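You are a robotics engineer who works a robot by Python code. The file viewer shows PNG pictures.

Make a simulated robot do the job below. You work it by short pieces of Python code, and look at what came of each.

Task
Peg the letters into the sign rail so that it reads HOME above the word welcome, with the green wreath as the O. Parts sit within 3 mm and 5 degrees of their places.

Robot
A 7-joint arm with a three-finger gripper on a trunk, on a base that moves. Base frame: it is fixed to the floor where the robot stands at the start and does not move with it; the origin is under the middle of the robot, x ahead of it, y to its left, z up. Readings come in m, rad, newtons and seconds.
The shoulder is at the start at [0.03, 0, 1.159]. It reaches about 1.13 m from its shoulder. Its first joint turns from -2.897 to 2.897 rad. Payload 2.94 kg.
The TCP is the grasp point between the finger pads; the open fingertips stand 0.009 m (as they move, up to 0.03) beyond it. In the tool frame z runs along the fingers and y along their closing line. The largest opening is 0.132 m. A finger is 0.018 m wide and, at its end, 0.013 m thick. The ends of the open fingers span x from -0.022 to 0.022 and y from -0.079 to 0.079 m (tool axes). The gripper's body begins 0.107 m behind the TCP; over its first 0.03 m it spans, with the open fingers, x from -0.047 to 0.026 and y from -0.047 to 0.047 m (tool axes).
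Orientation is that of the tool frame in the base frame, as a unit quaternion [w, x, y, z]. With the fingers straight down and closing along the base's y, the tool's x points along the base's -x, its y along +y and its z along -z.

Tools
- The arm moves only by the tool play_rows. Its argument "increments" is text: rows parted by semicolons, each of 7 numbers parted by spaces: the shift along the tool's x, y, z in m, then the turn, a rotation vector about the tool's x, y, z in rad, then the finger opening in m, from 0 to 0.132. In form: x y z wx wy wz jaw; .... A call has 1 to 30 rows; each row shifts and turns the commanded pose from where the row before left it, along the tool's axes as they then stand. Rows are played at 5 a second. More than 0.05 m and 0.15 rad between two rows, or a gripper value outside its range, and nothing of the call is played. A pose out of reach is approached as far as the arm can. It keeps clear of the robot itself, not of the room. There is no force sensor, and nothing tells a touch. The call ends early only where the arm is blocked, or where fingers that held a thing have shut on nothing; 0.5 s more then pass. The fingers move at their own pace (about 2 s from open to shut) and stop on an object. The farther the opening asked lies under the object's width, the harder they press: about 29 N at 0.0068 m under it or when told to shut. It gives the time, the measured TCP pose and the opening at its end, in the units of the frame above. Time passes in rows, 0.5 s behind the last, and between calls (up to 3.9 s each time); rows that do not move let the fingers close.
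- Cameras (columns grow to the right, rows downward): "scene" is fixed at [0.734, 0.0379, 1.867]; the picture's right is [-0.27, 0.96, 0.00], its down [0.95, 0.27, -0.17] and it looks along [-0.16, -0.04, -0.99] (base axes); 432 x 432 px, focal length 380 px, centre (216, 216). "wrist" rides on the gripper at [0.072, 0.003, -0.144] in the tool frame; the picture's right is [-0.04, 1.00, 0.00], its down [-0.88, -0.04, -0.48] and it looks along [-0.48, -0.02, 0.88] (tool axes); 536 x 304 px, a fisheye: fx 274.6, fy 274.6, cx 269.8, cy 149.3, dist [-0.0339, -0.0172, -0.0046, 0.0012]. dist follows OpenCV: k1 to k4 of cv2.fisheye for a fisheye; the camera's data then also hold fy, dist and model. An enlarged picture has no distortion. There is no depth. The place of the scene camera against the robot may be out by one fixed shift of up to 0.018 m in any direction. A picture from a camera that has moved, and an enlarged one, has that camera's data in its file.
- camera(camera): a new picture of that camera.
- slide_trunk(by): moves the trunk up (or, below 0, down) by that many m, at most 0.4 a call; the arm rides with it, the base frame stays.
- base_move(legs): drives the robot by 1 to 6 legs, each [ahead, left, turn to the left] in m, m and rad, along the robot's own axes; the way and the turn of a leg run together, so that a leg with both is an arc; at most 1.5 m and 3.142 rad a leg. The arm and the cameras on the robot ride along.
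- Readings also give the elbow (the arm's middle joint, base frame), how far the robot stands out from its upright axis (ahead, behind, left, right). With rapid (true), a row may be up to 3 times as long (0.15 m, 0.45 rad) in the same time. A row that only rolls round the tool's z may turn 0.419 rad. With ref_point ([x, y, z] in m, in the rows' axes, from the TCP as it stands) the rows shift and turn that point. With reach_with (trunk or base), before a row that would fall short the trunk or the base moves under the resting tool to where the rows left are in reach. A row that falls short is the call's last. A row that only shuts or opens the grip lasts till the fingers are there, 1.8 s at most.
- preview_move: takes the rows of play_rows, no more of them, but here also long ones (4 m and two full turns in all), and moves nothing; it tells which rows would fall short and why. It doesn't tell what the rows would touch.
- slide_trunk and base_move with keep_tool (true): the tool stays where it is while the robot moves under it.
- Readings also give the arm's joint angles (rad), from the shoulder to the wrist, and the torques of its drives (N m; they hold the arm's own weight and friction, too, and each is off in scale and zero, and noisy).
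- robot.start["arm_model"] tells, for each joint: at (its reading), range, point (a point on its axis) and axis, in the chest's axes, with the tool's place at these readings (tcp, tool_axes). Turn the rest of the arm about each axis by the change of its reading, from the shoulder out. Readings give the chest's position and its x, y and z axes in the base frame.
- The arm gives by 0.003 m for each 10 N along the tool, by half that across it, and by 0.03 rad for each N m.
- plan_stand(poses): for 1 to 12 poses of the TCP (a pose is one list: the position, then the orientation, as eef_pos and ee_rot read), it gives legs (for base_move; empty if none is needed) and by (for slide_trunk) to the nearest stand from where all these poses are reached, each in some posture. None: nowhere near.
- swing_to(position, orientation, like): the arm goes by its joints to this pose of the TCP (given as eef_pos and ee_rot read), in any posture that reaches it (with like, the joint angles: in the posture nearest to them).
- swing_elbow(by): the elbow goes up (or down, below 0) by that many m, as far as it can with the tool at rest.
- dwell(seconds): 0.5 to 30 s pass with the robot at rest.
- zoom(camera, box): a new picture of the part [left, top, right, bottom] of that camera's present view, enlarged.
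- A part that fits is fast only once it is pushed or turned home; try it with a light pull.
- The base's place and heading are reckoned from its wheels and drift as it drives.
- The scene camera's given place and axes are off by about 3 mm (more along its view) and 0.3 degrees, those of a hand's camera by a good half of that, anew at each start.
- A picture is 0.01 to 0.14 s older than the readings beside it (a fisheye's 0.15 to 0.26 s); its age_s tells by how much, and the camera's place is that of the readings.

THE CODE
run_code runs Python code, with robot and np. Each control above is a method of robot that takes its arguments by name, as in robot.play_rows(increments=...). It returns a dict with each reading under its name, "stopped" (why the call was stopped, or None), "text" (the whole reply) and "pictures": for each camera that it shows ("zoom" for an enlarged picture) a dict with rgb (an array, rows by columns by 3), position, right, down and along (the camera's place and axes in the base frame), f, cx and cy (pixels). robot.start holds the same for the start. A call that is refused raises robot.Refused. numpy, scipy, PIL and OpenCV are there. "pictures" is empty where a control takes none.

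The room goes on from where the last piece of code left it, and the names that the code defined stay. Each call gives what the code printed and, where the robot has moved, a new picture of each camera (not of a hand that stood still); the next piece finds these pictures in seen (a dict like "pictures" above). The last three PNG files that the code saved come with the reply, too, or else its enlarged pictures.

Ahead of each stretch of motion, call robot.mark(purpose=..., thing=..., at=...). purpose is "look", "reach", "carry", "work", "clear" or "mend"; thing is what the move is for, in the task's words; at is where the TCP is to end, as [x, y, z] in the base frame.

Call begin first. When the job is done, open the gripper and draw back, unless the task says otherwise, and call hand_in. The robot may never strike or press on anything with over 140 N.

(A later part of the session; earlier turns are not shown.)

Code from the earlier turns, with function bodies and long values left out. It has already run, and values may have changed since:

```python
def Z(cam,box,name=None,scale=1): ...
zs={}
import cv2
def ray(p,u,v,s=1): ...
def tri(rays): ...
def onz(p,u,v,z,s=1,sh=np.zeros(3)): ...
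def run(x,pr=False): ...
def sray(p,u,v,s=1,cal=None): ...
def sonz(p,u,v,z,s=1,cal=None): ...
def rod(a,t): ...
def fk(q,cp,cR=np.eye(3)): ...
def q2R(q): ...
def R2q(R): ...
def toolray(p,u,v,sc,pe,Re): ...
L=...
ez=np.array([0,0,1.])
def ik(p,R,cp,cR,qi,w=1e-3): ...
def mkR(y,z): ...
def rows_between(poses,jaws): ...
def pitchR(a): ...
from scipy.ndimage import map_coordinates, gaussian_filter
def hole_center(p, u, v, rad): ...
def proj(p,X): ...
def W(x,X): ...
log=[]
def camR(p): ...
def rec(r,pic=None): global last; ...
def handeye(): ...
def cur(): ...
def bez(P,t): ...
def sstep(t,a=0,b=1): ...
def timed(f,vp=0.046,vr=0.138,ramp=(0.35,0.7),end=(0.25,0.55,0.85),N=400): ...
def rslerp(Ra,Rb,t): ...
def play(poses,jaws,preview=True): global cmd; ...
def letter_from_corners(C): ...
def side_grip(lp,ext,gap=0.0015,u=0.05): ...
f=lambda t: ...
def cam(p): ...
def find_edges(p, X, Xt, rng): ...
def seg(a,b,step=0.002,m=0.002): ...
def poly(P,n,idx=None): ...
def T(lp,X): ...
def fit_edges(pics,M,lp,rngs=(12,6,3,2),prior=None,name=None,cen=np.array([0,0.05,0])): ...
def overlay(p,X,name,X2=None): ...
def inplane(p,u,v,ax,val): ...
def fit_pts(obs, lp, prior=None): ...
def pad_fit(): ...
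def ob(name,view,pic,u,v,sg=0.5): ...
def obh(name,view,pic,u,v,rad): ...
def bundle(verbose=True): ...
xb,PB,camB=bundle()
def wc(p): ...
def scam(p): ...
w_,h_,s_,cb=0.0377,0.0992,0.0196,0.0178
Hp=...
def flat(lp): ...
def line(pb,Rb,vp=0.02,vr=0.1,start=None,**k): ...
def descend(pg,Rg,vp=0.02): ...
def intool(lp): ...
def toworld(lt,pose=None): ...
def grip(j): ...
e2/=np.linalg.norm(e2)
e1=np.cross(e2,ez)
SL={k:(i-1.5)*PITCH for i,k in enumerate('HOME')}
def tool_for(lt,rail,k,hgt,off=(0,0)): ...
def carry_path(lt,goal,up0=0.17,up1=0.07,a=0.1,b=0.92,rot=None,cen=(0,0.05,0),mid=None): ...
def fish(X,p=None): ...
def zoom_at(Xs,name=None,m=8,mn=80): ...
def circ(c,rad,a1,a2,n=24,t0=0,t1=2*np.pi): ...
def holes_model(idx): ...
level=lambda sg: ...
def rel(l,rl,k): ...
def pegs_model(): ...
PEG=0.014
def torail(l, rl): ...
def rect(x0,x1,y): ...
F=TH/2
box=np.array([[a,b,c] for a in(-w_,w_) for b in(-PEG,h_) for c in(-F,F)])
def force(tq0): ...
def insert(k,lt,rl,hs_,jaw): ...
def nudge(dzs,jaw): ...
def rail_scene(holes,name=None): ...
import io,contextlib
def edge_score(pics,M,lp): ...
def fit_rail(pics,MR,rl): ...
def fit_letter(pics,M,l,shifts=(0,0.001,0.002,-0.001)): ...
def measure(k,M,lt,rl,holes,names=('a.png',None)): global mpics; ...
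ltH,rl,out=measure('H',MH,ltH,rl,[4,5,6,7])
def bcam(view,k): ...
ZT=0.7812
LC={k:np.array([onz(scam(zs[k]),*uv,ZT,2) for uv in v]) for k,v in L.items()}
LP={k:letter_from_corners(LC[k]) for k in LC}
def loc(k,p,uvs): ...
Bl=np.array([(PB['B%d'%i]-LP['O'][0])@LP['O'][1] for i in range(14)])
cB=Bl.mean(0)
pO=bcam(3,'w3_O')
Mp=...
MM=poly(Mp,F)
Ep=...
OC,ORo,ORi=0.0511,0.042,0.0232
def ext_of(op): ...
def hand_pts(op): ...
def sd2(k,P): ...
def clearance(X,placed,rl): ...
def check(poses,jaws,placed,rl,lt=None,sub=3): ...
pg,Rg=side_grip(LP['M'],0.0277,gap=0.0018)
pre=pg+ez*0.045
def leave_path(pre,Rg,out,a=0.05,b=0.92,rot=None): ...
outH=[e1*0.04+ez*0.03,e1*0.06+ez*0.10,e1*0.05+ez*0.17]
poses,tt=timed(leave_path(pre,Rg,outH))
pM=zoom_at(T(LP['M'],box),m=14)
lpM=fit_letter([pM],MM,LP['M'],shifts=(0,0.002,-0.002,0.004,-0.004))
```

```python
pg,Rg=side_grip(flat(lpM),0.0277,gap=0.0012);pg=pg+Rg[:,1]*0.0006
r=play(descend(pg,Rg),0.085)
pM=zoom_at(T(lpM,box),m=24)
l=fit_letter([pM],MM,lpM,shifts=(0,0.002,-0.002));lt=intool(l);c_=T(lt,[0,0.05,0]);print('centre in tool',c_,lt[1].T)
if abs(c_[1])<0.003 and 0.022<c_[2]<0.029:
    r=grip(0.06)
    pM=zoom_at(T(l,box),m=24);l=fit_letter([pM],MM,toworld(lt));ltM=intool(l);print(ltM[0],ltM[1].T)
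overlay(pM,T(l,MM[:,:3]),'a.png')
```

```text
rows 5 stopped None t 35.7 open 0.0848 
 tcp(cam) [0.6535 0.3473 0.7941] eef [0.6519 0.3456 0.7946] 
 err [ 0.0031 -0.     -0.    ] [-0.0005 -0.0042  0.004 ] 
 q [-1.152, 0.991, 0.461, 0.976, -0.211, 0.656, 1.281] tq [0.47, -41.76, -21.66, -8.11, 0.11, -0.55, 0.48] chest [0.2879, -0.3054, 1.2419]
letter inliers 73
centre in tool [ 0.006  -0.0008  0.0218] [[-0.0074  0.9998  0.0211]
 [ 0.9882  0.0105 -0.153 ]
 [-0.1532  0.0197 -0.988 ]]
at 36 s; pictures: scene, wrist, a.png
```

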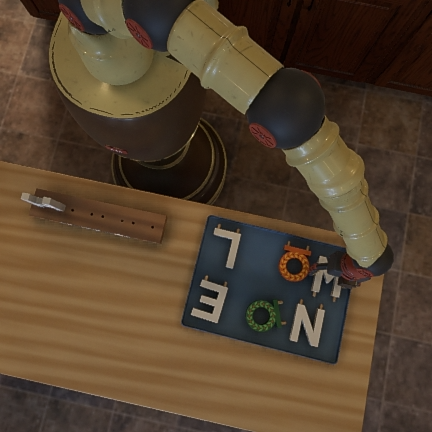

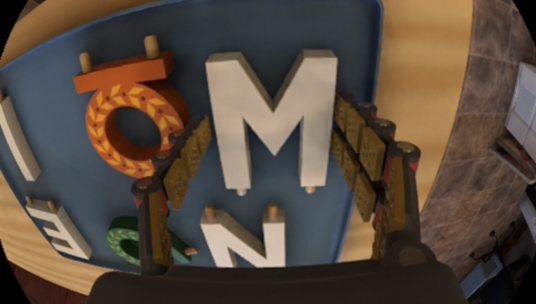

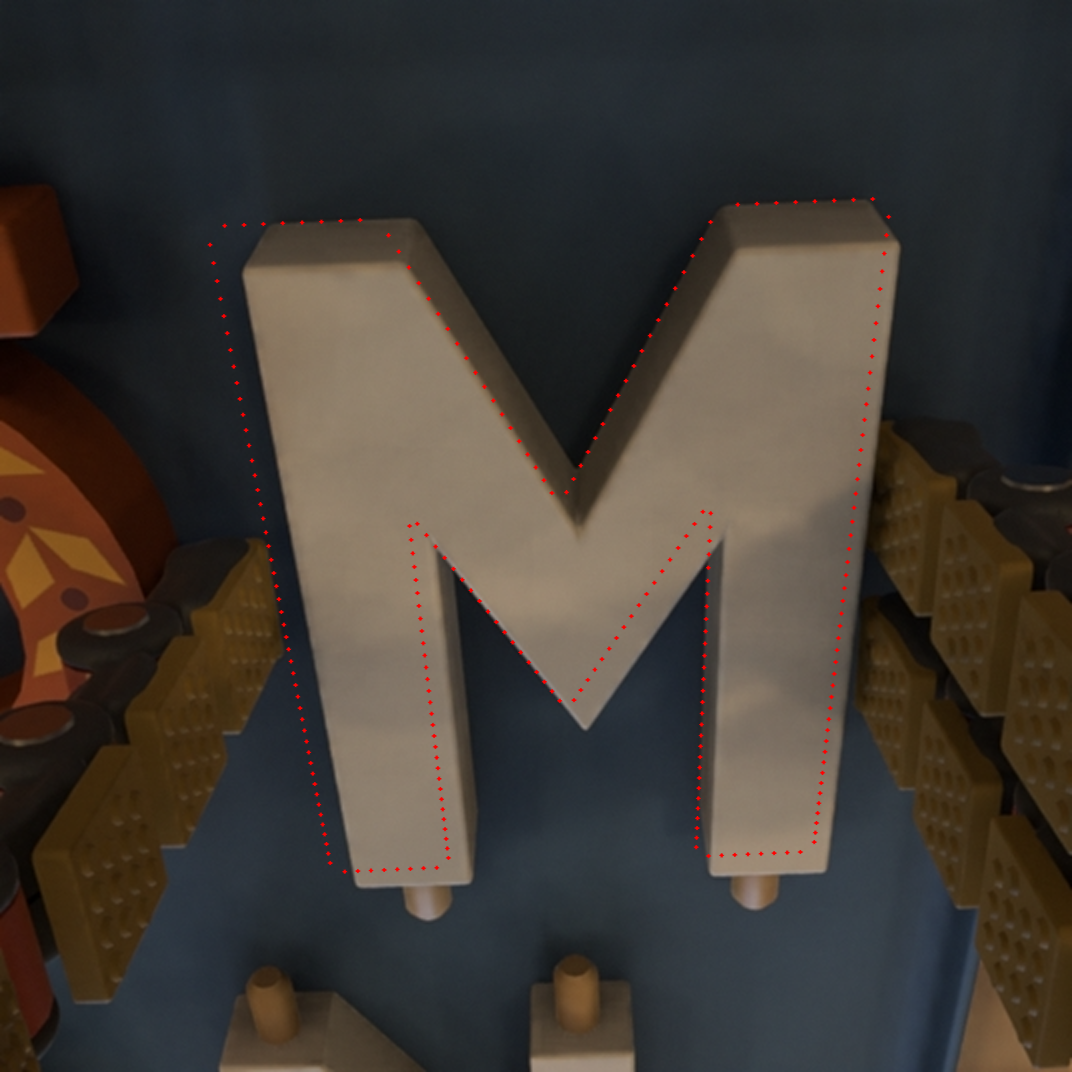

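```python
def coarse(p,M,l,span=0.007,step=0.0007,top=4):
    im=gaussian_filter(p['rgb'].astype(float),(1.5,1.5,0));gy,gx=np.gradient(im,axis=(0,1))
    X=T(l,M[:,:3]);a=proj(p,X);t=proj(p,T(l,M[:,3:]))-a;t/=np.linalg.norm(t,axis=1)[:,None];n=np.c_[-t[:,1],t[:,0]]
    v=X.mean(0)-p['position'];v/=np.linalg.norm(v);b1=np.cross(v,p['down']);b1/=np.linalg.norm(b1);b2=np.cross(v,b1)
    out=[];g=np.arange(-span,span+1e-9,step)
    for dv in (-0.004,-0.002,0,0.002,0.004):
        for i in g:
            for j in g:
                d=v*dv+b1*i+b2*j;uv=np.clip(proj(p,X+d).astype(int),0,im.shape[0]-1)
                s_=np.linalg.norm(gx[uv[:,1],uv[:,0]]*n[:,:1]+gy[uv[:,1],uv[:,0]]*n[:,1:],axis=1);out.append((np.minimum(s_,6).sum(),d))
    out.sort(key=lambda x:-x[0]);return [(l[0]+d,l[1]) for _,d in out[:top]]
def fit_letter(pics,M,l,shifts=None):
    best=None
    for l0 in [l]+coarse(pics[0],M,l,top=3):
        with contextlib.redirect_stdout(io.StringIO()):
            l2=fit_edges(pics,M,l0,rngs=(5,3,2))
        sc=edge_score(pics,M,l2)
        if best is None or sc>best[0]:best=(sc,l2)
    print('letter inliers',best[0],'of',len(M));return best[1]
l=fit_letter([pM],MM,lpM);lt=intool(l);c_=T(lt,[0,0.05,0]);print('centre in tool',c_,lt[1].T)
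if abs(c_[1])<0.003 and 0.022<c_[2]<0.029:
    r=grip(0.06)
    pM=zoom_at(T(l,box),m=24);l=fit_letter([pM],MM,toworld(lt));ltM=intool(l);print(ltM[0],ltM[1].T)
overlay(pM,T(l,MM[:,:3]),'a.png')
```

```text
letter inliers 179 of 262
centre in tool [0.0006 0.0017 0.0248] [[-0.005   1.      0.0012]
 [ 0.9901  0.0051 -0.1405]
 [-0.1405  0.0004 -0.9901]]
open 0.0761 t 36.6 None [0.6537 0.3472 0.794 ] [0.51, -41.18, -21.08, -8.13, 0.12, -0.43, 0.44]
letter inliers 157 of 262
[-0.0488 -0.0001  0.0311] [[ 0.0019  1.     -0.0014]
 [ 0.9902 -0.0021 -0.1394]
 [-0.1394 -0.0011 -0.9902]]
at 37 s; pictures: scene, wrist, a.png
```

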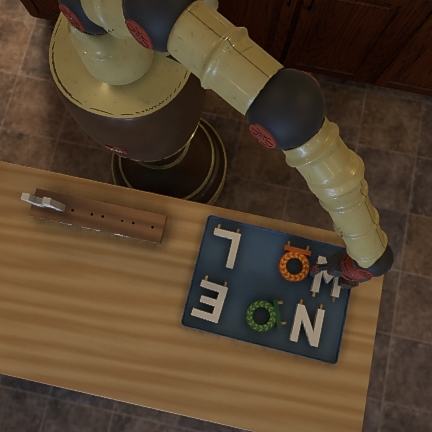

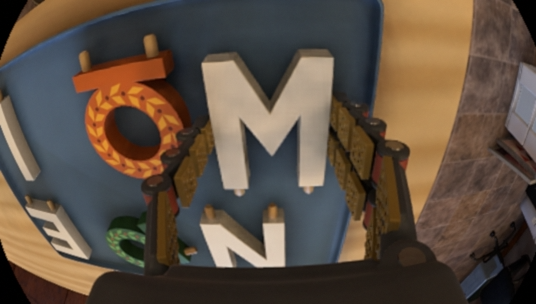

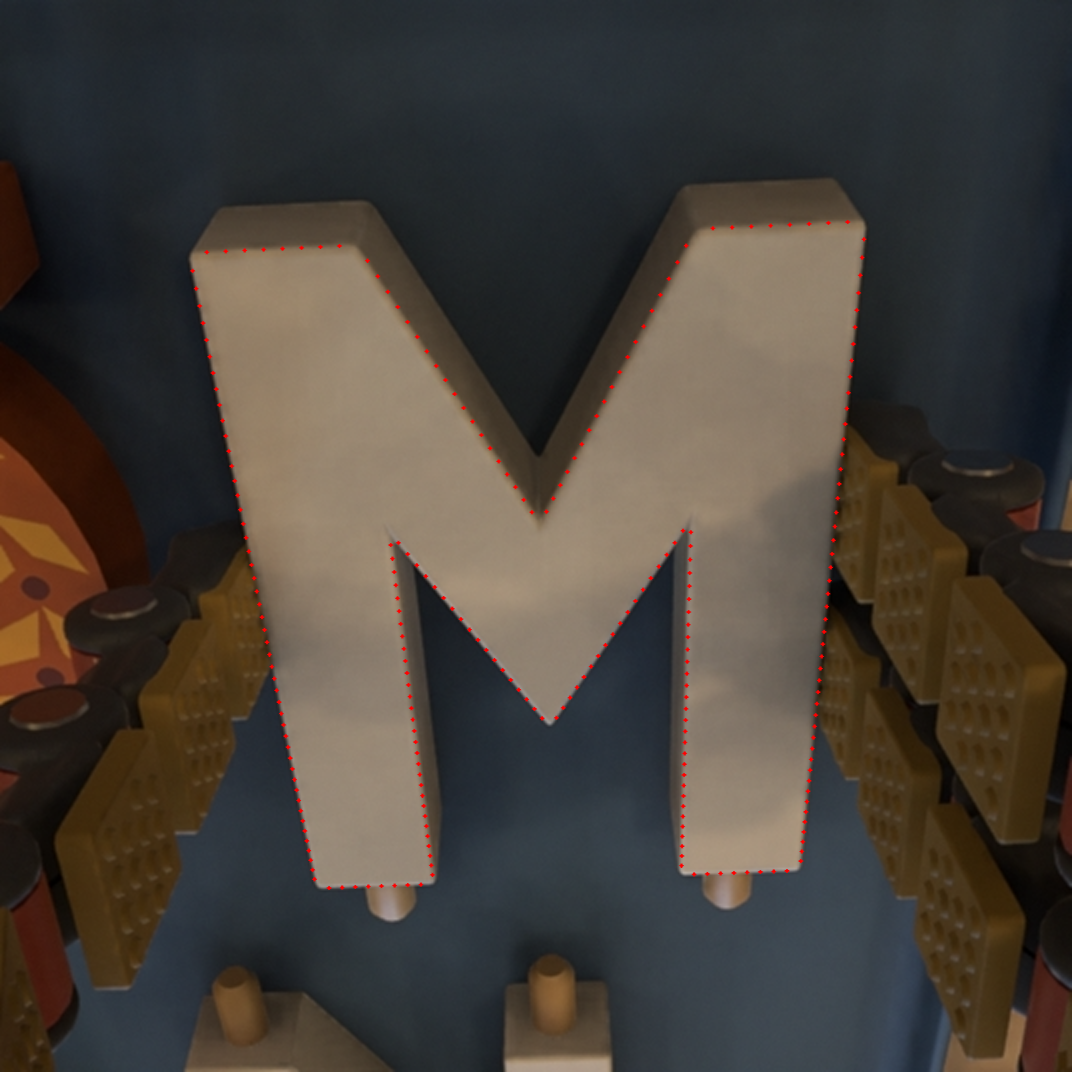

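```python
l=fit_edges([pM],poly(Mp,F,[0,5,6,7,10,11]),l,rngs=(3,2))
def refine_poly(P,p,l,fixed):
    lines=[]
    for i in range(len(P)):
        a=np.array(P[i],float);b=np.array(P[(i+1)%len(P)],float)
        if i not in fixed:
            M=poly(P,F,[i]);e,n,ok=find_edges(p,T(l,M[:,:3]),T(l,M[:,3:]),2.5);Q=[]
            for u,v in e[ok]:
                o,d=ray(p,u,v);o=(o-l[0])@l[1];d=d@l[1];Q.append((o+d*(F-o[2])/d[2])[:2])
            if len(Q)>4:
                vx,vy,x0,y0=cv2.fitLine(np.array(Q,np.float32)*1e4,cv2.DIST_HUBER,0,0.01,0.001).ravel();a=np.array([x0,y0])/1e4;b=a+np.array([vx,vy])*0.01
        lines.append(np.cross([*a,1],[*b,1]))
    V=[np.cross(lines[i-1],lines[i]) for i in range(len(P))];return [tuple(v[:2]/v[2]) for v in V]
Mp2=refine_poly(Mp,pM,l,[0,5,6,7,10,11]);print((np.array(Mp2)*1000).round(1).tolist())
Mp=Mp2;MM=poly(Mp,F);l=fit_edges([pM],MM,l,rngs=(3,2));ltM=intool(l);print(ltM[0])
rl0=(np.array([0.6615,-0.3252,0.7965]),mkR(ez,[0.998,0.061,0]))
goal=tool_for(ltM,rl0,'M',PEG+0.006)
poses,tt=timed(carry_path(ltM,goal,up0=0.15))
check(poses,0.076,'H',rl0,T(ltM,box))
```

```text
fit n 128 median res 0.19 inl 0.88
[[-37.7, 0.0], [-19.1, 0.0], [-19.0, 61.8], [0.0, 30.0], [19.1, 61.9], [19.0, -0.0], [37.7, -0.0], [37.7, 99.2], [19.1, 99.2], [0.0, 63.3], [-18.9, 99.2], [-37.7, 99.2]]
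fit n 258 median res 0.10 inl 0.93
[-0.0487 -0.0001  0.0311]
[0.6537 0.347  0.8096] clear 0.7058 low 0.766 [-1.15  0.98  0.45  0.98 -0.2   0.68  1.27] 0.0
[0.654  0.3413 0.8401] clear 0.7001 low 0.787 [-1.14  0.91  0.45  1.03 -0.18  0.69  1.25] 0.0
[0.657  0.3168 0.8709] clear 0.6755 low 0.814 [-1.08  0.85  0.45  1.07 -0.01  0.76  1.05] 0.0
[0.6604 0.288  0.8872] clear 0.6466 low 0.833 [-1.02  0.82  0.45  1.1   0.14  0.85  0.88] 0.0
[0.6636 0.2557 0.8984] clear 0.6143 low 0.839 [-0.95  0.8   0.45  1.12  0.25  0.95  0.74] 0.0
[0.6668 0.22   0.9066] clear 0.5786 low 0.843 [-0.87  0.8   0.45  1.13  0.33  1.06  0.62] 0.0
[0.6698 0.1808 0.9126] clear 0.5395 low 0.845 [-0.8   0.81  0.45  1.14  0.38  1.17  0.53] 0.0
[0.6725 0.138  0.9168] clear 0.4968 low 0.846 [-0.73  0.83  0.45  1.15  0.41  1.28  0.44] 0.0
[0.6749 0.0936 0.9192] clear 0.4526 low 0.846 [-0.65  0.85  0.46  1.15  0.41  1.39  0.37] 0.0
[0.6769 0.0491 0.9201] clear 0.4081 low 0.846 [-0.58  0.89  0.46  1.16  0.4   1.48  0.31] 0.0
[0.6785 0.0047 0.9198] clear 0.3637 low 0.845 [-0.51  0.92  0.46  1.16  0.38  1.57  0.25] 0.0
[ 0.6798 -0.0398  0.9183] clear 0.3192 low 0.845 [-0.45  0.96  0.46  1.15  0.34  1.64  0.2 ] 0.0
[ 0.6808 -0.0842  0.9158] clear 0.2747 low 0.843 [-0.38  0.99  0.47  1.15  0.29  1.71  0.16] 0.0
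[ 0.6815 -0.1286  0.9121] clear 0.2302 low 0.841 [-0.31  1.03  0.47  1.14  0.24  1.77  0.12] 0.0
[ 0.6821 -0.1728  0.9069] clear 0.1859 low 0.838 [-0.25  1.07  0.47  1.12  0.18  1.82  0.08] 0.0
[ 0.6825 -0.2167  0.8996] clear 0.1419 low 0.832 [-0.18  1.11  0.47  1.11  0.11  1.85  0.04] 0.0
[ 0.6827 -0.2533  0.89  ] clear 0.1053 low 0.823 [-0.12  1.15  0.47  1.09  0.05  1.87  0.02] 0.0
[ 0.6828 -0.2748  0.8787] clear 0.0838 low 0.812 [-0.09  1.17  0.47  1.08  0.02  1.86  0.  ] 0.0
[ 0.6828 -0.2797  0.8691] clear 0.0789 low 0.802 [-0.08  1.19  0.46  1.06  0.01  1.86 -0.  ] 0.0
at 37 s; pictures: none, as the robot has not moved
```

```python
robot.mark(purpose='carry',thing='letter M',at=tool_for(ltM,rl0,'M',0)[0].tolist())
r=play(poses,0.06)
def fit_rail(pics,MR,rl):
    best=None;R_=rl0[1]
    inits=[(rl[0],R_)]+coarse(pics[3],MR,(rl[0],R_),span=0.006,step=0.001,top=2)
    for l0 in inits:
        with contextlib.redirect_stdout(io.StringIO()):
            l=fit_edges(pics[2:]+pics[:1],MR,l0,rngs=(9,5,3),prior=level(0.002),cen=np.zeros(3));l=fit_edges(pics,MR,l,rngs=(3,2),cen=np.zeros(3))
        sc=edge_score(pics,MR,l)
        if best is None or sc>best[0]:best=(sc,l)
    print('rail inliers',best[0]);return best[1]
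ltM,rl,out=measure('M',MM,ltM,rl0,[2,3,4,5,6,7])
```

```text
rows 19 stopped None t 40.8 open 0.0761 
 tcp(cam) [ 0.6784 -0.2817  0.8709] eef [ 0.6796 -0.282   0.8713] 
 err [-0.0044 -0.002   0.0018] [-0.0012  0.0044 -0.006 ] 
 q [-0.082, 1.164, 0.473, 1.098, 0.014, 1.836, 0.007] tq [0.0, -38.27, -15.27, -2.18, 0.19, 2.08, 0.35] chest [0.2906, -0.3105, 1.2428]
letter inliers 276 of 258
rail inliers 384
peg tips (along, up, front) mm [[0.03, 12.62, -3.81], [0.03, 12.52, -3.21]] rot deg [-0.11 -0.62 -0.1 ]
rail [ 0.6602 -0.327   0.7918] [-0.0671  0.9977  0.0003] [0.0104 0.0004 0.9999]
slip [ 0.0024 -0.0269  0.1739] [ 0.2306  0.0748 -0.032 ]
at 41 s; pictures: scene, wrist, a.png
```

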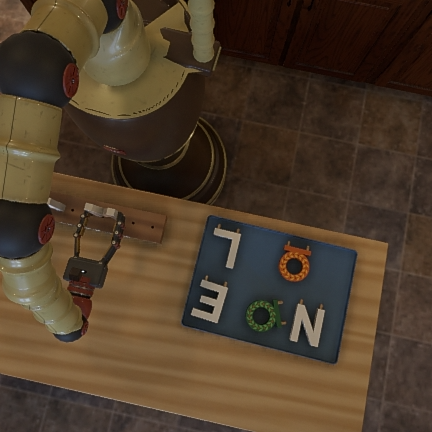

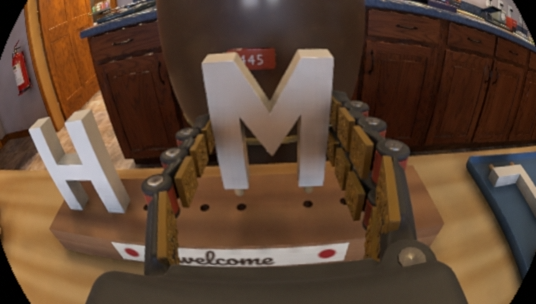

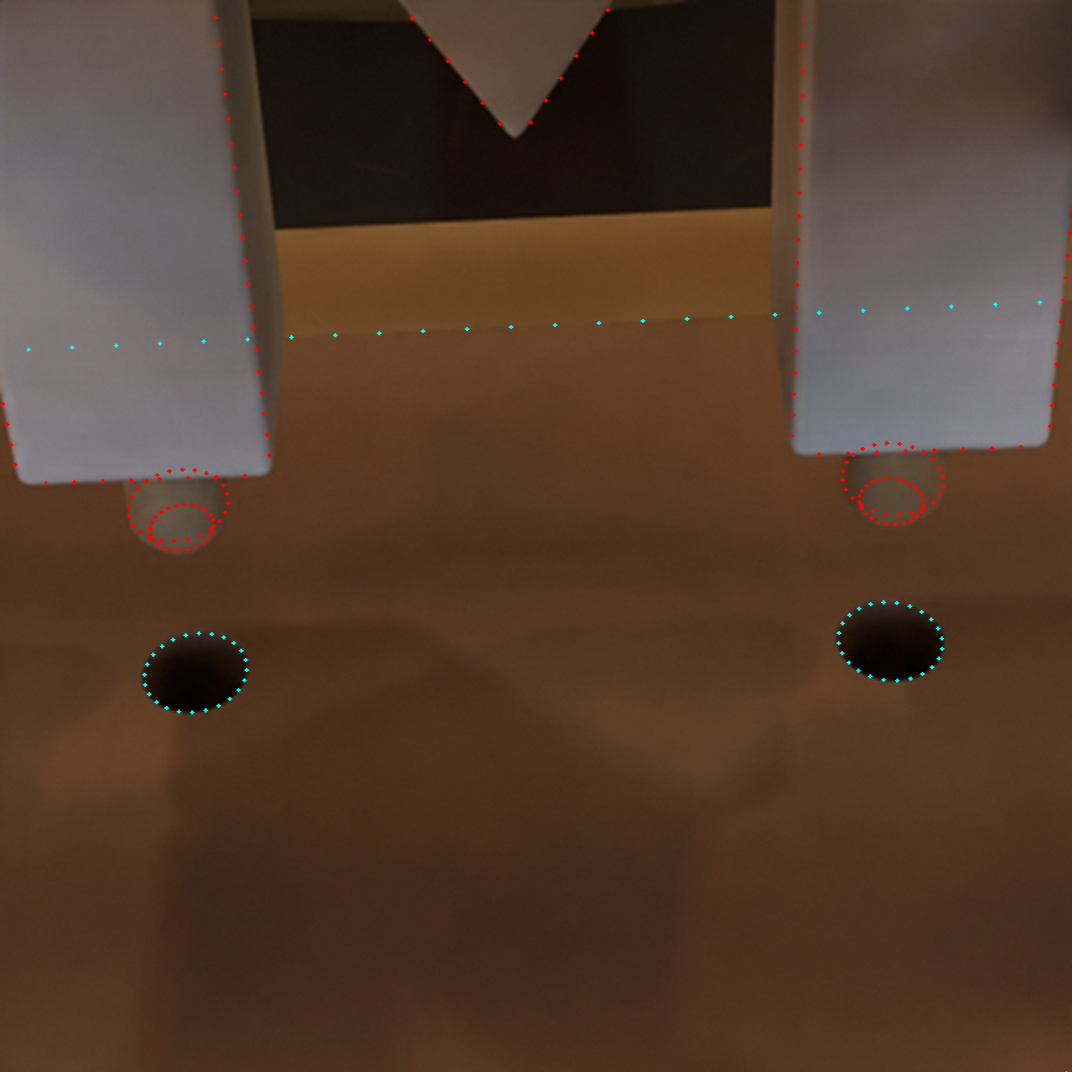

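```python
r=play(descend(*tool_for(ltM,rl,'M',PEG+0.0027),vp=0.012),0.06)
ltM,rl,out=measure('M',MM,ltM,rl,[2,3,4,5,6,7],names=('b.png',None))
if abs(out[:,[0,2]]).max()<0.0012:
    tq0=np.array(last['r']['joint torques'])
    robot.mark(purpose='work',thing='letter M',at=tool_for(ltM,rl,'M',0)[0].tolist())
    r=insert('M',ltM,rl,[0.015,0.012,0.008,0.004,0.0005,-0.002,-0.004],0.06);force(tq0)
    ltM,rl,out=measure('M',MM,ltM,rl,[2,3,6,7])
```

```text
rows 3 stopped None t 41.5 open 0.0761 
 tcp(cam) [ 0.6828 -0.2809  0.8638] eef [ 0.6842 -0.2824  0.8639] 
 err [0.0009 0.0004 0.0028] [-0.0019  0.0007 -0.0003] 
 q [-0.087, 1.196, 0.463, 1.07, 0.007, 1.848, 0.005] tq [-0.07, -33.92, -14.15, -2.83, 0.75, -0.05, 0.46] chest [0.2901, -0.3108, 1.243]
letter inliers 283 of 258
rail inliers 341
peg tips (along, up, front) mm [[-2.18, 0.83, -0.85], [-2.18, 0.63, -1.11]] rot deg [ 0.07  0.26 -0.21]
rail [ 0.6617 -0.3244  0.7966] [-0.0616  0.9981  0.0024] [ 0.009  -0.0018  1.    ]
slip [ 0.0477  0.0139 -0.092 ] [-0.0642 -0.0339  0.0153]
at 42 s; pictures: scene, wrist, b.png
```

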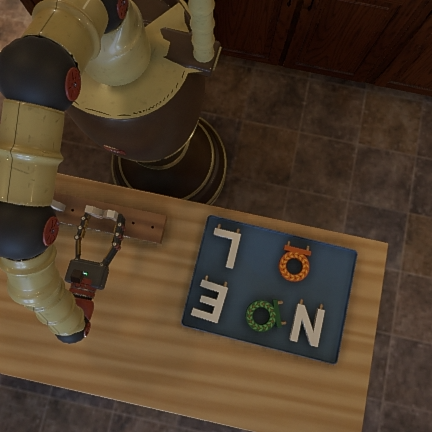

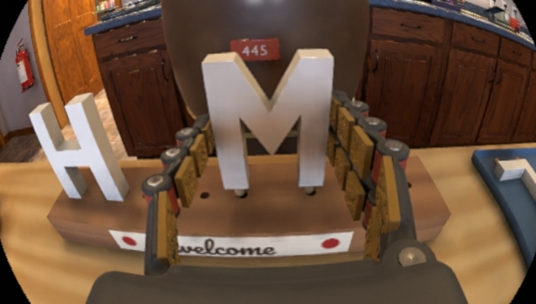

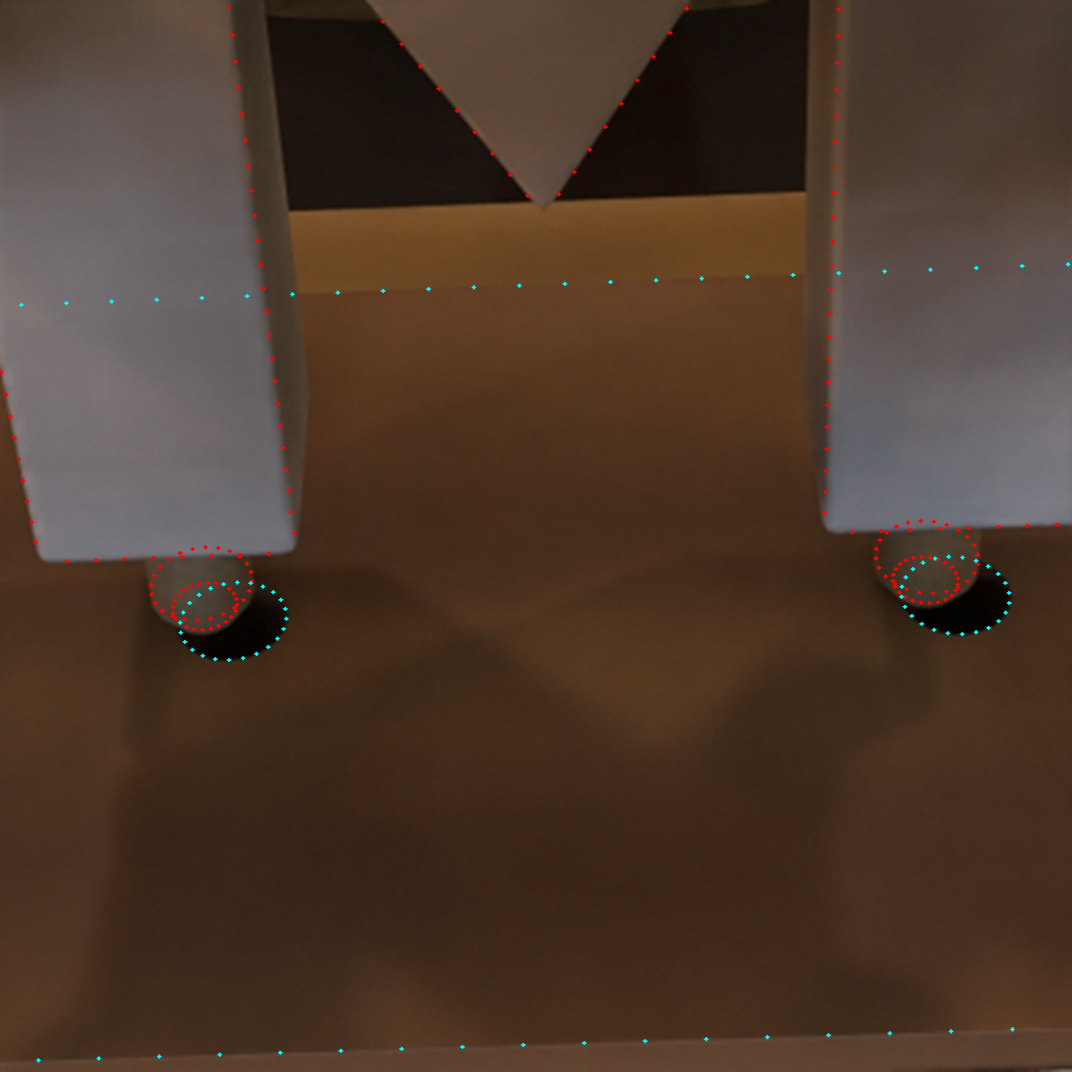

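```python
tq0=np.array(log[-2]['r']['joint torques']);force(tq0)
p0,Rc=cur();g=tool_for(ltM,rl,'M',PEG+0.0042)
robot.mark(purpose='carry',thing='letter M',at=tool_for(ltM,rl,'M',0)[0].tolist())
r=play([(p0,Rc),(p0+ez*0.003+0.2*(g[0]-p0)*[1,1,0],Rc),g,g],0.06);force(tq0)
ltM,rl,out=measure('M',MM,ltM,rl,[2,3,4,5,6,7],names=('b.png',None))
if abs(out[:,[0,2]]).max()<0.001:
    robot.mark(purpose='work',thing='letter M',at=tool_for(ltM,rl,'M',0)[0].tolist())
    r=insert('M',ltM,rl,[0.015,0.012,0.008,0.004,0.0005,-0.002,-0.004,-0.004],0.06);force(tq0)
    ltM,rl,out=measure('M',MM,ltM,rl,[2,3,6,7])
```

```text
force on letter ~ [-0.9  1.9 -7.6]
rows 3 stopped None t 42.4 open 0.0761 
 tcp(cam) [ 0.6829 -0.279   0.8648] eef [ 0.6837 -0.2796  0.8646] 
 err [-0.0007 -0.     -0.0024] [-0.0049 -0.0039  0.004 ] 
 q [-0.089, 1.189, 0.464, 1.075, 0.01, 1.843, 0.007] tq [0.02, -36.51, -15.3, -2.45, 0.22, 2.25, 0.45] chest [0.2903, -0.3105, 1.2429]
force on letter ~ [-0.3  0.1  0.4]
letter inliers 284 of 258
rail inliers 350
peg tips (along, up, front) mm [[-0.37, 1.96, -0.65], [-0.37, 1.73, -0.9]] rot deg [ 0.04  0.25 -0.24]
rail [ 0.662  -0.3245  0.7965] [-0.061   0.9981  0.0011] [ 0.0057 -0.0007  1.    ]
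slip [-0.0177 -0.0226  0.0864] [ 0.0549 -0.0087 -0.0174]
rows 8 stopped None t 44.1 open 0.0761 
 tcp(cam) [ 0.6846 -0.2795  0.8503] eef [ 0.6861 -0.2806  0.8492] 
 err [ 0.0011 -0.0005  0.0052] [-0.0015  0.0165 -0.0043] 
 q [-0.087, 1.246, 0.447, 1.028, 0.016, 1.864, 0.007] tq [-1.59, -29.92, -12.99, -4.33, 1.54, -3.19, 0.32] chest [0.2898, -0.3118, 1.2428]
force on letter ~ [ -0.2   4.9 -18.3]
letter inliers 295 of 258
rail inliers 273
peg tips (along, up, front) mm [[0.3, -13.21, 0.24], [0.3, -13.17, 0.44]] rot deg [ 0.66 -0.21  0.04]
rail [ 0.6617 -0.3253  0.7973] [-0.06    0.9982  0.0005] [0.0093 0.0001 1.    ]
slip [-0.0039  0.0145 -0.0315] [-0.0777 -0.0214  0.0323]
at 44 s; pictures: scene, wrist, b.png, a.png
```

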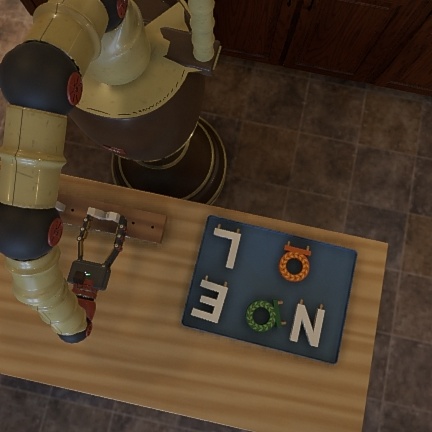

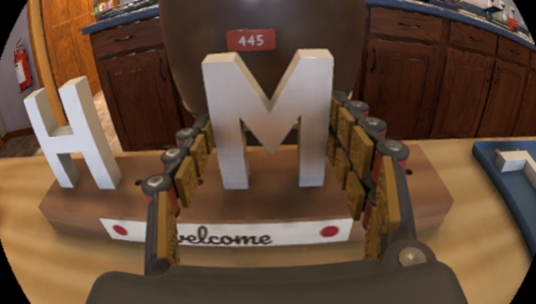

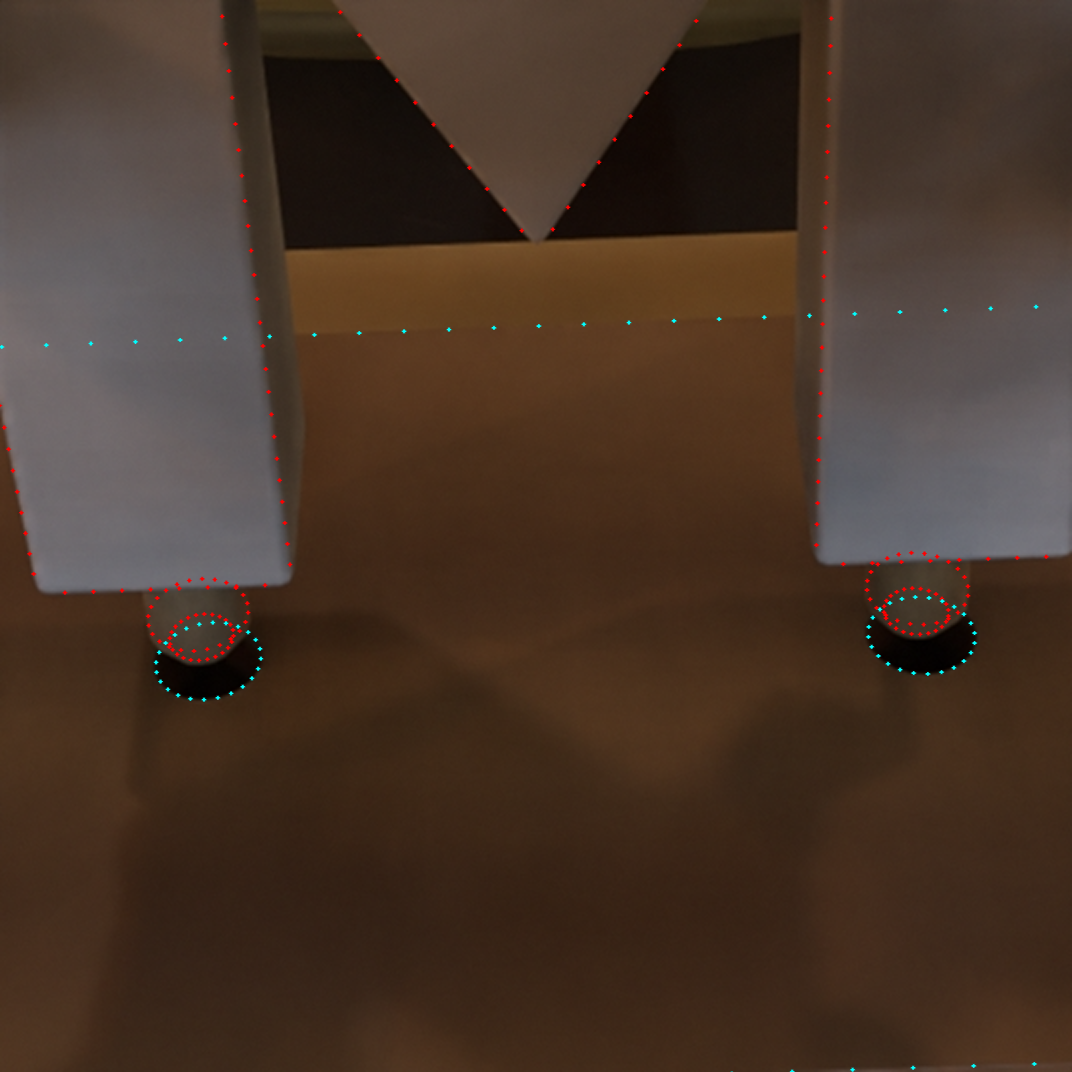

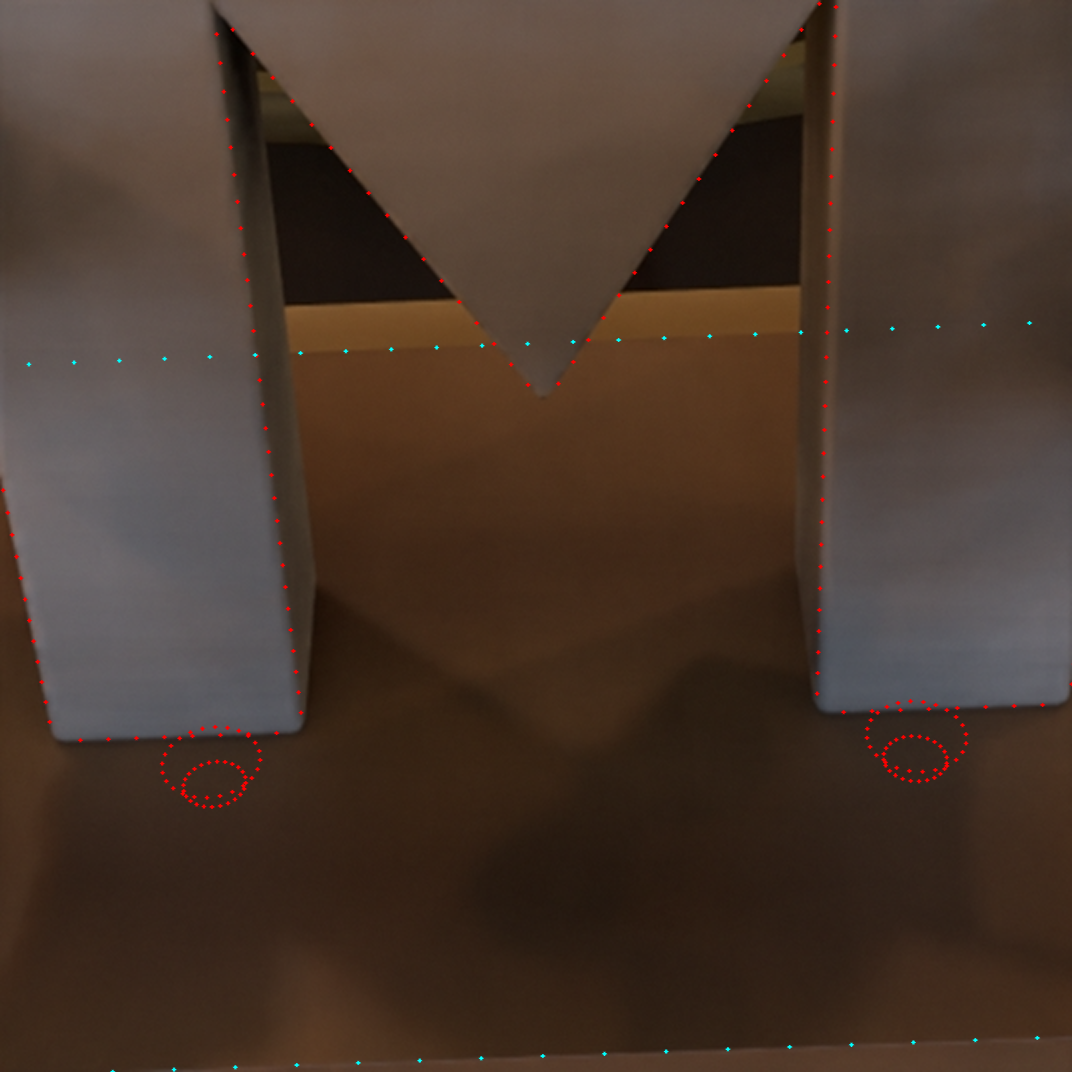

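```python
r=nudge([0.0035,0.0024,0],0.06);force(tq0)
ltM,rl,out=measure('M',MM,ltM,rl,[2,3,6,7]);rail_scene([6,7])
```

```text
rows 3 stopped None t 44.8 open 0.0761 
 tcp(cam) [ 0.683  -0.2794  0.8506] eef [ 0.6852 -0.2802  0.8509] 
 err [-0.0017  0.0001 -0.0056] [-0.0031 -0.0137  0.0033] 
 q [-0.087, 1.225, 0.456, 1.045, 0.016, 1.843, 0.009] tq [-1.13, -37.93, -14.72, -1.87, 1.51, 2.63, 0.23] chest [0.291, -0.3114, 1.243]
force on letter ~ [-1.4  4.5  1.7]
letter inliers 306 of 258
rail inliers 278
peg tips (along, up, front) mm [[0.32, -13.19, 0.38], [0.32, -13.22, 0.52]] rot deg [ 0.2  -0.14 -0.03]
rail [ 0.6609 -0.3255  0.7974] [-0.0623  0.9981 -0.0023] [0.0035 0.0025 1.    ]
slip [-0.007  -0.0146 -0.026 ] [-0.0137  0.0108 -0.0105]
scene: hole shifts mm [(7, np.float64(0.1), np.float64(0.21)), (8, np.float64(0.1), np.float64(0.02))]
at 45 s; pictures: scene, wrist, a.png
```

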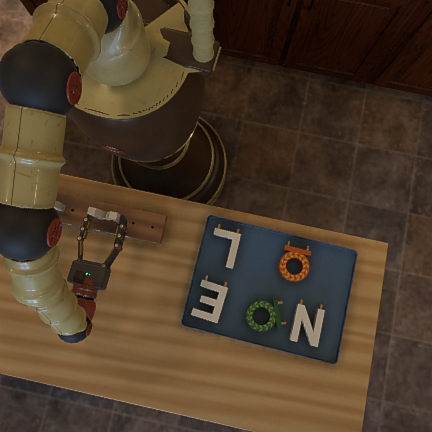

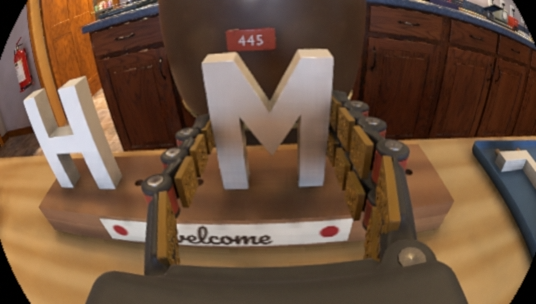

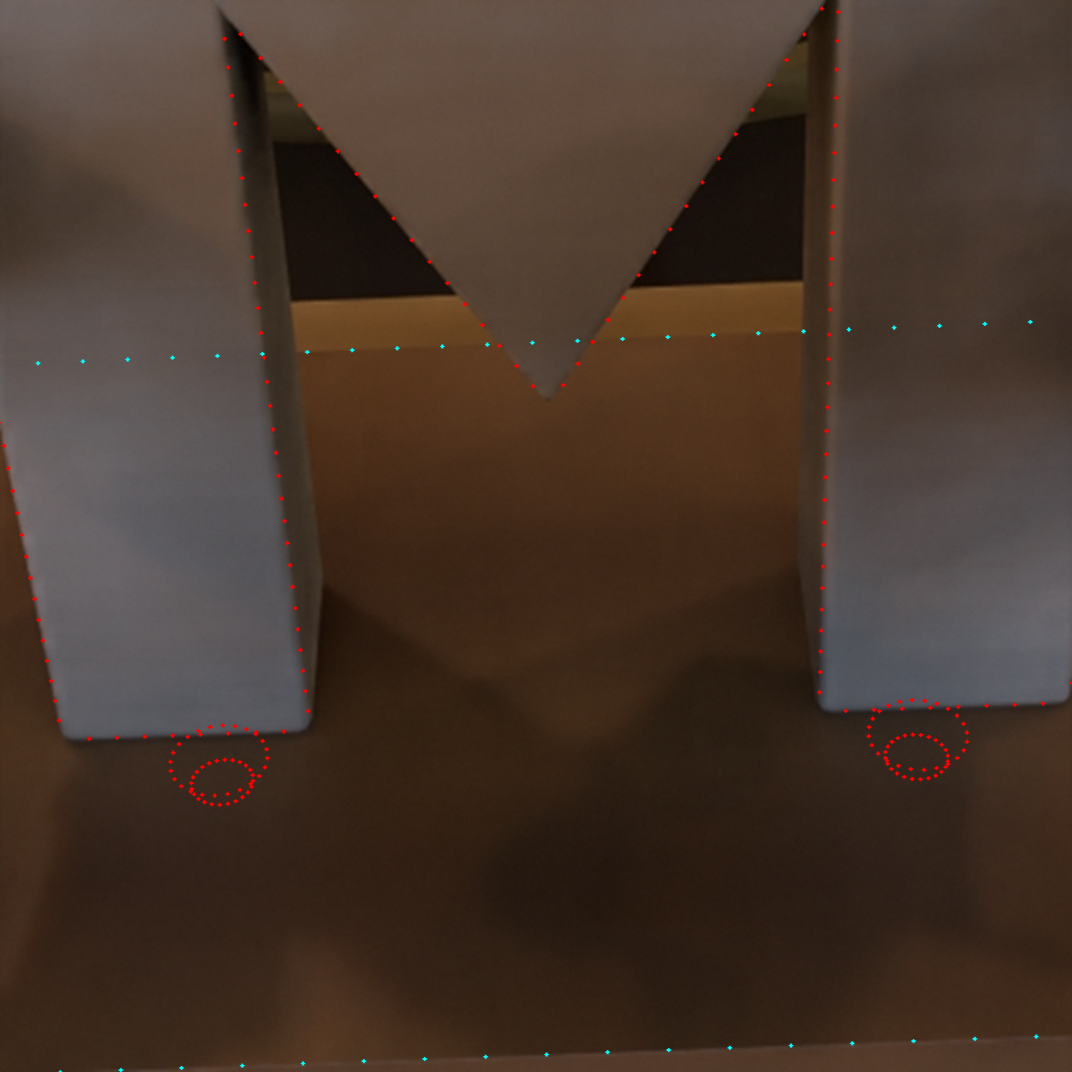

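```python
p0,Rc=cur();g=(p0-rl[1][:,0]*0.0008+ez*0.0005,Rc)
r=play([(p0,Rc),g,g],0.06);force(tq0)
ltM,rl,out=measure('M',MM,ltM,rl,[2,3,6,7]);rail_scene([6,7])
```

```text
rows 2 stopped None t 45.3 open 0.0761 
 tcp(cam) [ 0.6847 -0.2795  0.8504] eef [ 0.6853 -0.2805  0.8514] 
 err [ 0.0017  0.0007 -0.0007] [ 0.0041  0.0028 -0.0028] 
 q [-0.086, 1.227, 0.456, 1.044, 0.016, 1.847, 0.003] tq [0.11, -37.14, -15.42, -2.86, 0.52, 2.31, 0.31] chest [0.2906, -0.311, 1.2432]
force on letter ~ [0.4 1.1 0.7]
letter inliers 310 of 258
rail inliers 262
peg tips (along, up, front) mm [[0.29, -12.31, 0.19], [0.29, -12.32, 0.36]] rot deg [-0.07 -0.17 -0.01]
rail [ 0.6627 -0.3252  0.7963] [-0.0601  0.9982  0.002 ] [ 0.0096 -0.0014  1.    ]
slip [-0.003   0.0293 -0.0707] [-0.079   0.0129  0.0219]
scene: hole shifts mm [(7, np.float64(0.19), np.float64(0.2)), (8, np.float64(0.2), np.float64(0.01))]
at 45 s; pictures: scene, wrist, a.png
```

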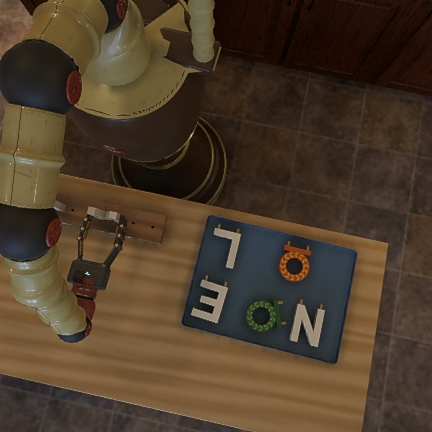

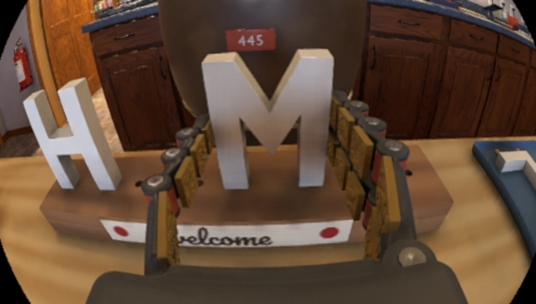

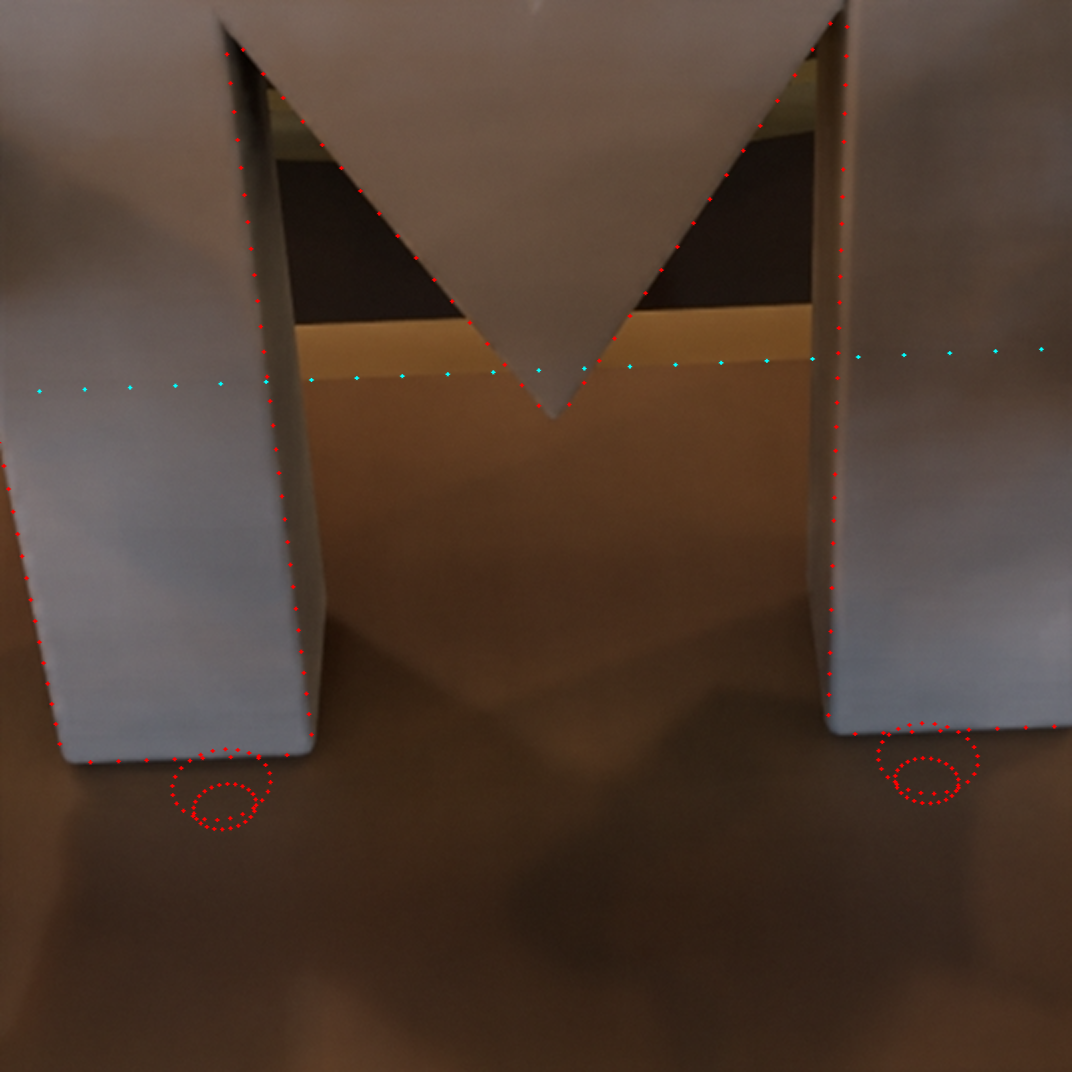

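```python
def top_grip(lp,u,r_=0.0,gap=0.0012):
    o,R=lp;Rt=mkR(R[:,1],-R[:,2]);return T(lp,[r_,u,-F+gap+0.03]),Rt
def rollrot(Ra,Rb,sign,fs=lambda t:t,fr=lambda t:t):
    ax=np.cross(Ra[:,2],Rb[:,2]);an=np.arctan2(np.linalg.norm(ax),Ra[:,2]@Rb[:,2]);ax/=np.linalg.norm(ax)
    D=(rod(ax,an)@Ra).T@Rb;ph=np.arctan2(D[1,0],D[0,0])
    if sign and ph*sign<0:ph+=sign*2*np.pi
    print('swing',an,'roll',ph)
    return lambda t:rod(ax,an*fs(t))@Ra@rod(ez,ph*fr(t))
pgO,RgO=top_grip(LP['O'],0.0827);preO=pgO+ez*0.045
def plan_MO():
    p0,Ra=cur();p1=p0+e1*0.035+ez*0.03;R1=rod(e2,-np.radians(8))@Ra
    A=line(p1,R1,vp=0.03,ramp=(0.4,0.8),end=(0.7,))
    rot=rollrot(R1,RgO,-1,fs=lambda t:np.sin(t*np.pi/2),fr=lambda t:t*0.7+0.3*sstep(t))
    P=[p1,p1+e1*0.04+ez*0.09,p1*0.6+preO*0.4+ez*0.12,preO+ez*0.11,preO]
    B=timed(lambda t:(bez(P,t),rot(t)),vr=0.149,vp=0.048,ramp=(0.6,),end=(0.4,0.8))[0]
    return A,B
A,B=plan_MO();print(len(A),len(B),A[-1][1][:,2])
jB=list(np.interp(np.arange(len(B)-1),[0,6,18,40],[0.085,0.085,0.034,0.034]))
check(A+B[1:],[0.085]*(len(A)-1)+jB,'HM',rl)
```

```text
swing 1.2994465900848549 roll -3.495345796356671
4 28 [-0.9618 -0.0565 -0.268 ]
[ 0.6921 -0.279   0.8567] clear 0.0043 low 0.821 [-0.09  1.22  0.45  1.03  0.02  1.85  0.01] 0.0
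[ 0.7068 -0.2782  0.8693] clear 0.0043 low 0.834 [-0.09  1.18  0.44  1.05  0.02  1.82  0.01] 0.0
[ 0.7197 -0.2774  0.8804] clear 0.0126 low 0.846 [-0.09  1.14  0.44  1.06  0.02  1.8   0.01] 0.0
[ 0.7238 -0.2764  0.8898] clear 0.0210 low 0.856 [-0.09  1.08  0.45  1.09  0.02  1.76 -0.06] 0.0
[ 0.7298 -0.2718  0.9034] clear 0.0274 low 0.869 [-0.09  1.    0.47  1.14  0.02  1.69 -0.17] 0.0
[ 0.735  -0.2642  0.9148] clear 0.0372 low 0.877 [-0.1   0.92  0.48  1.19  0.03  1.62 -0.29] 0.0
[ 0.7395 -0.2541  0.9245] clear 0.0475 low 0.881 [-0.12  0.86  0.5   1.23  0.04  1.56 -0.4 ] 0.0
[ 0.7437 -0.2419  0.9326] clear 0.0584 low 0.885 [-0.14  0.79  0.51  1.26  0.06  1.49 -0.52] 0.0
[ 0.7476 -0.2279  0.9393] clear 0.0684 low 0.888 [-0.16  0.74  0.52  1.3   0.07  1.43 -0.63] 0.0
[ 0.7512 -0.2123  0.9449] clear 0.0769 low 0.892 [-0.19  0.69  0.53  1.32  0.08  1.37 -0.75] 0.0
[ 0.7548 -0.1953  0.9494] clear 0.0833 low 0.895 [-0.21  0.65  0.54  1.35  0.1   1.32 -0.86] 0.0
[ 0.7584 -0.177   0.9529] clear 0.0903 low 0.899 [-0.24  0.61  0.55  1.37  0.11  1.26 -0.97] 0.0
[ 0.7619 -0.1578  0.9554] clear 0.0987 low 0.903 [-0.28  0.57  0.56  1.38  0.12  1.21 -1.08] 0.0
[ 0.7655 -0.1376  0.957 ] clear 0.1091 low 0.906 [-0.31  0.55  0.57  1.4   0.13  1.16 -1.19] 0.0
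[ 0.7691 -0.1165  0.9577] clear 0.1216 low 0.909 [-0.35  0.52  0.57  1.4   0.14  1.11 -1.3 ] 0.0
[ 0.7728 -0.0948  0.9576] clear 0.1344 low 0.912 [-0.39  0.51  0.58  1.4   0.15  1.06 -1.4 ] 0.0
[ 0.7766 -0.0726  0.9566] clear 0.1500 low 0.914 [-0.42  0.5   0.59  1.4   0.15  1.02 -1.5 ] 0.0
[ 0.7804 -0.0498  0.9547] clear 0.1681 low 0.914 [-0.46  0.49  0.59  1.39  0.15  0.98 -1.6 ] 0.0
[ 0.7844 -0.0268  0.9519] clear 0.1887 low 0.913 [-0.5   0.5   0.59  1.38  0.15  0.94 -1.7 ] 0.0
[ 0.7885 -0.0037  0.9481] clear 0.2114 low 0.911 [-0.54  0.51  0.59  1.36  0.14  0.9  -1.8 ] 0.0
[0.7926 0.0195 0.9433] clear 0.2344 low 0.908 [-0.57  0.52  0.59  1.34  0.13  0.87 -1.9 ] 0.0
[0.7968 0.0425 0.9374] clear 0.2582 low 0.904 [-0.61  0.54  0.59  1.31  0.11  0.84 -2.  ] 0.0
[0.801  0.0649 0.9302] clear 0.2812 low 0.898 [-0.64  0.57  0.59  1.28  0.09  0.81 -2.09] 0.0
[0.8052 0.0867 0.9217] clear 0.3048 low 0.890 [-0.67  0.6   0.58  1.24  0.07  0.79 -2.19] 0.0
[0.8092 0.1072 0.9115] clear 0.3244 low 0.881 [-0.7   0.64  0.58  1.21  0.05  0.77 -2.29] 0.0
[0.8131 0.126  0.8994] clear 0.3416 low 0.869 [-0.72  0.68  0.57  1.17  0.04  0.76 -2.4 ] 0.0
[0.8165 0.1423 0.8848] clear 0.3579 low 0.854 [-0.74  0.72  0.56  1.13  0.02  0.74 -2.51] 0.0
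[0.8191 0.1547 0.8671] clear 0.3637 low 0.837 [-0.76  0.77  0.56  1.09  0.    0.73 -2.64] 0.0
[0.8204 0.1604 0.8499] clear 0.3673 low 0.820 [-0.76  0.81  0.55  1.07 -0.    0.71 -2.74] 0.0
[0.8206 0.1612 0.8399] clear 0.3676 low 0.810 [-0.76  0.83  0.55  1.06 -0.    0.7  -2.8 ] 0.0
at 45 s; pictures: none, as the robot has not moved
```

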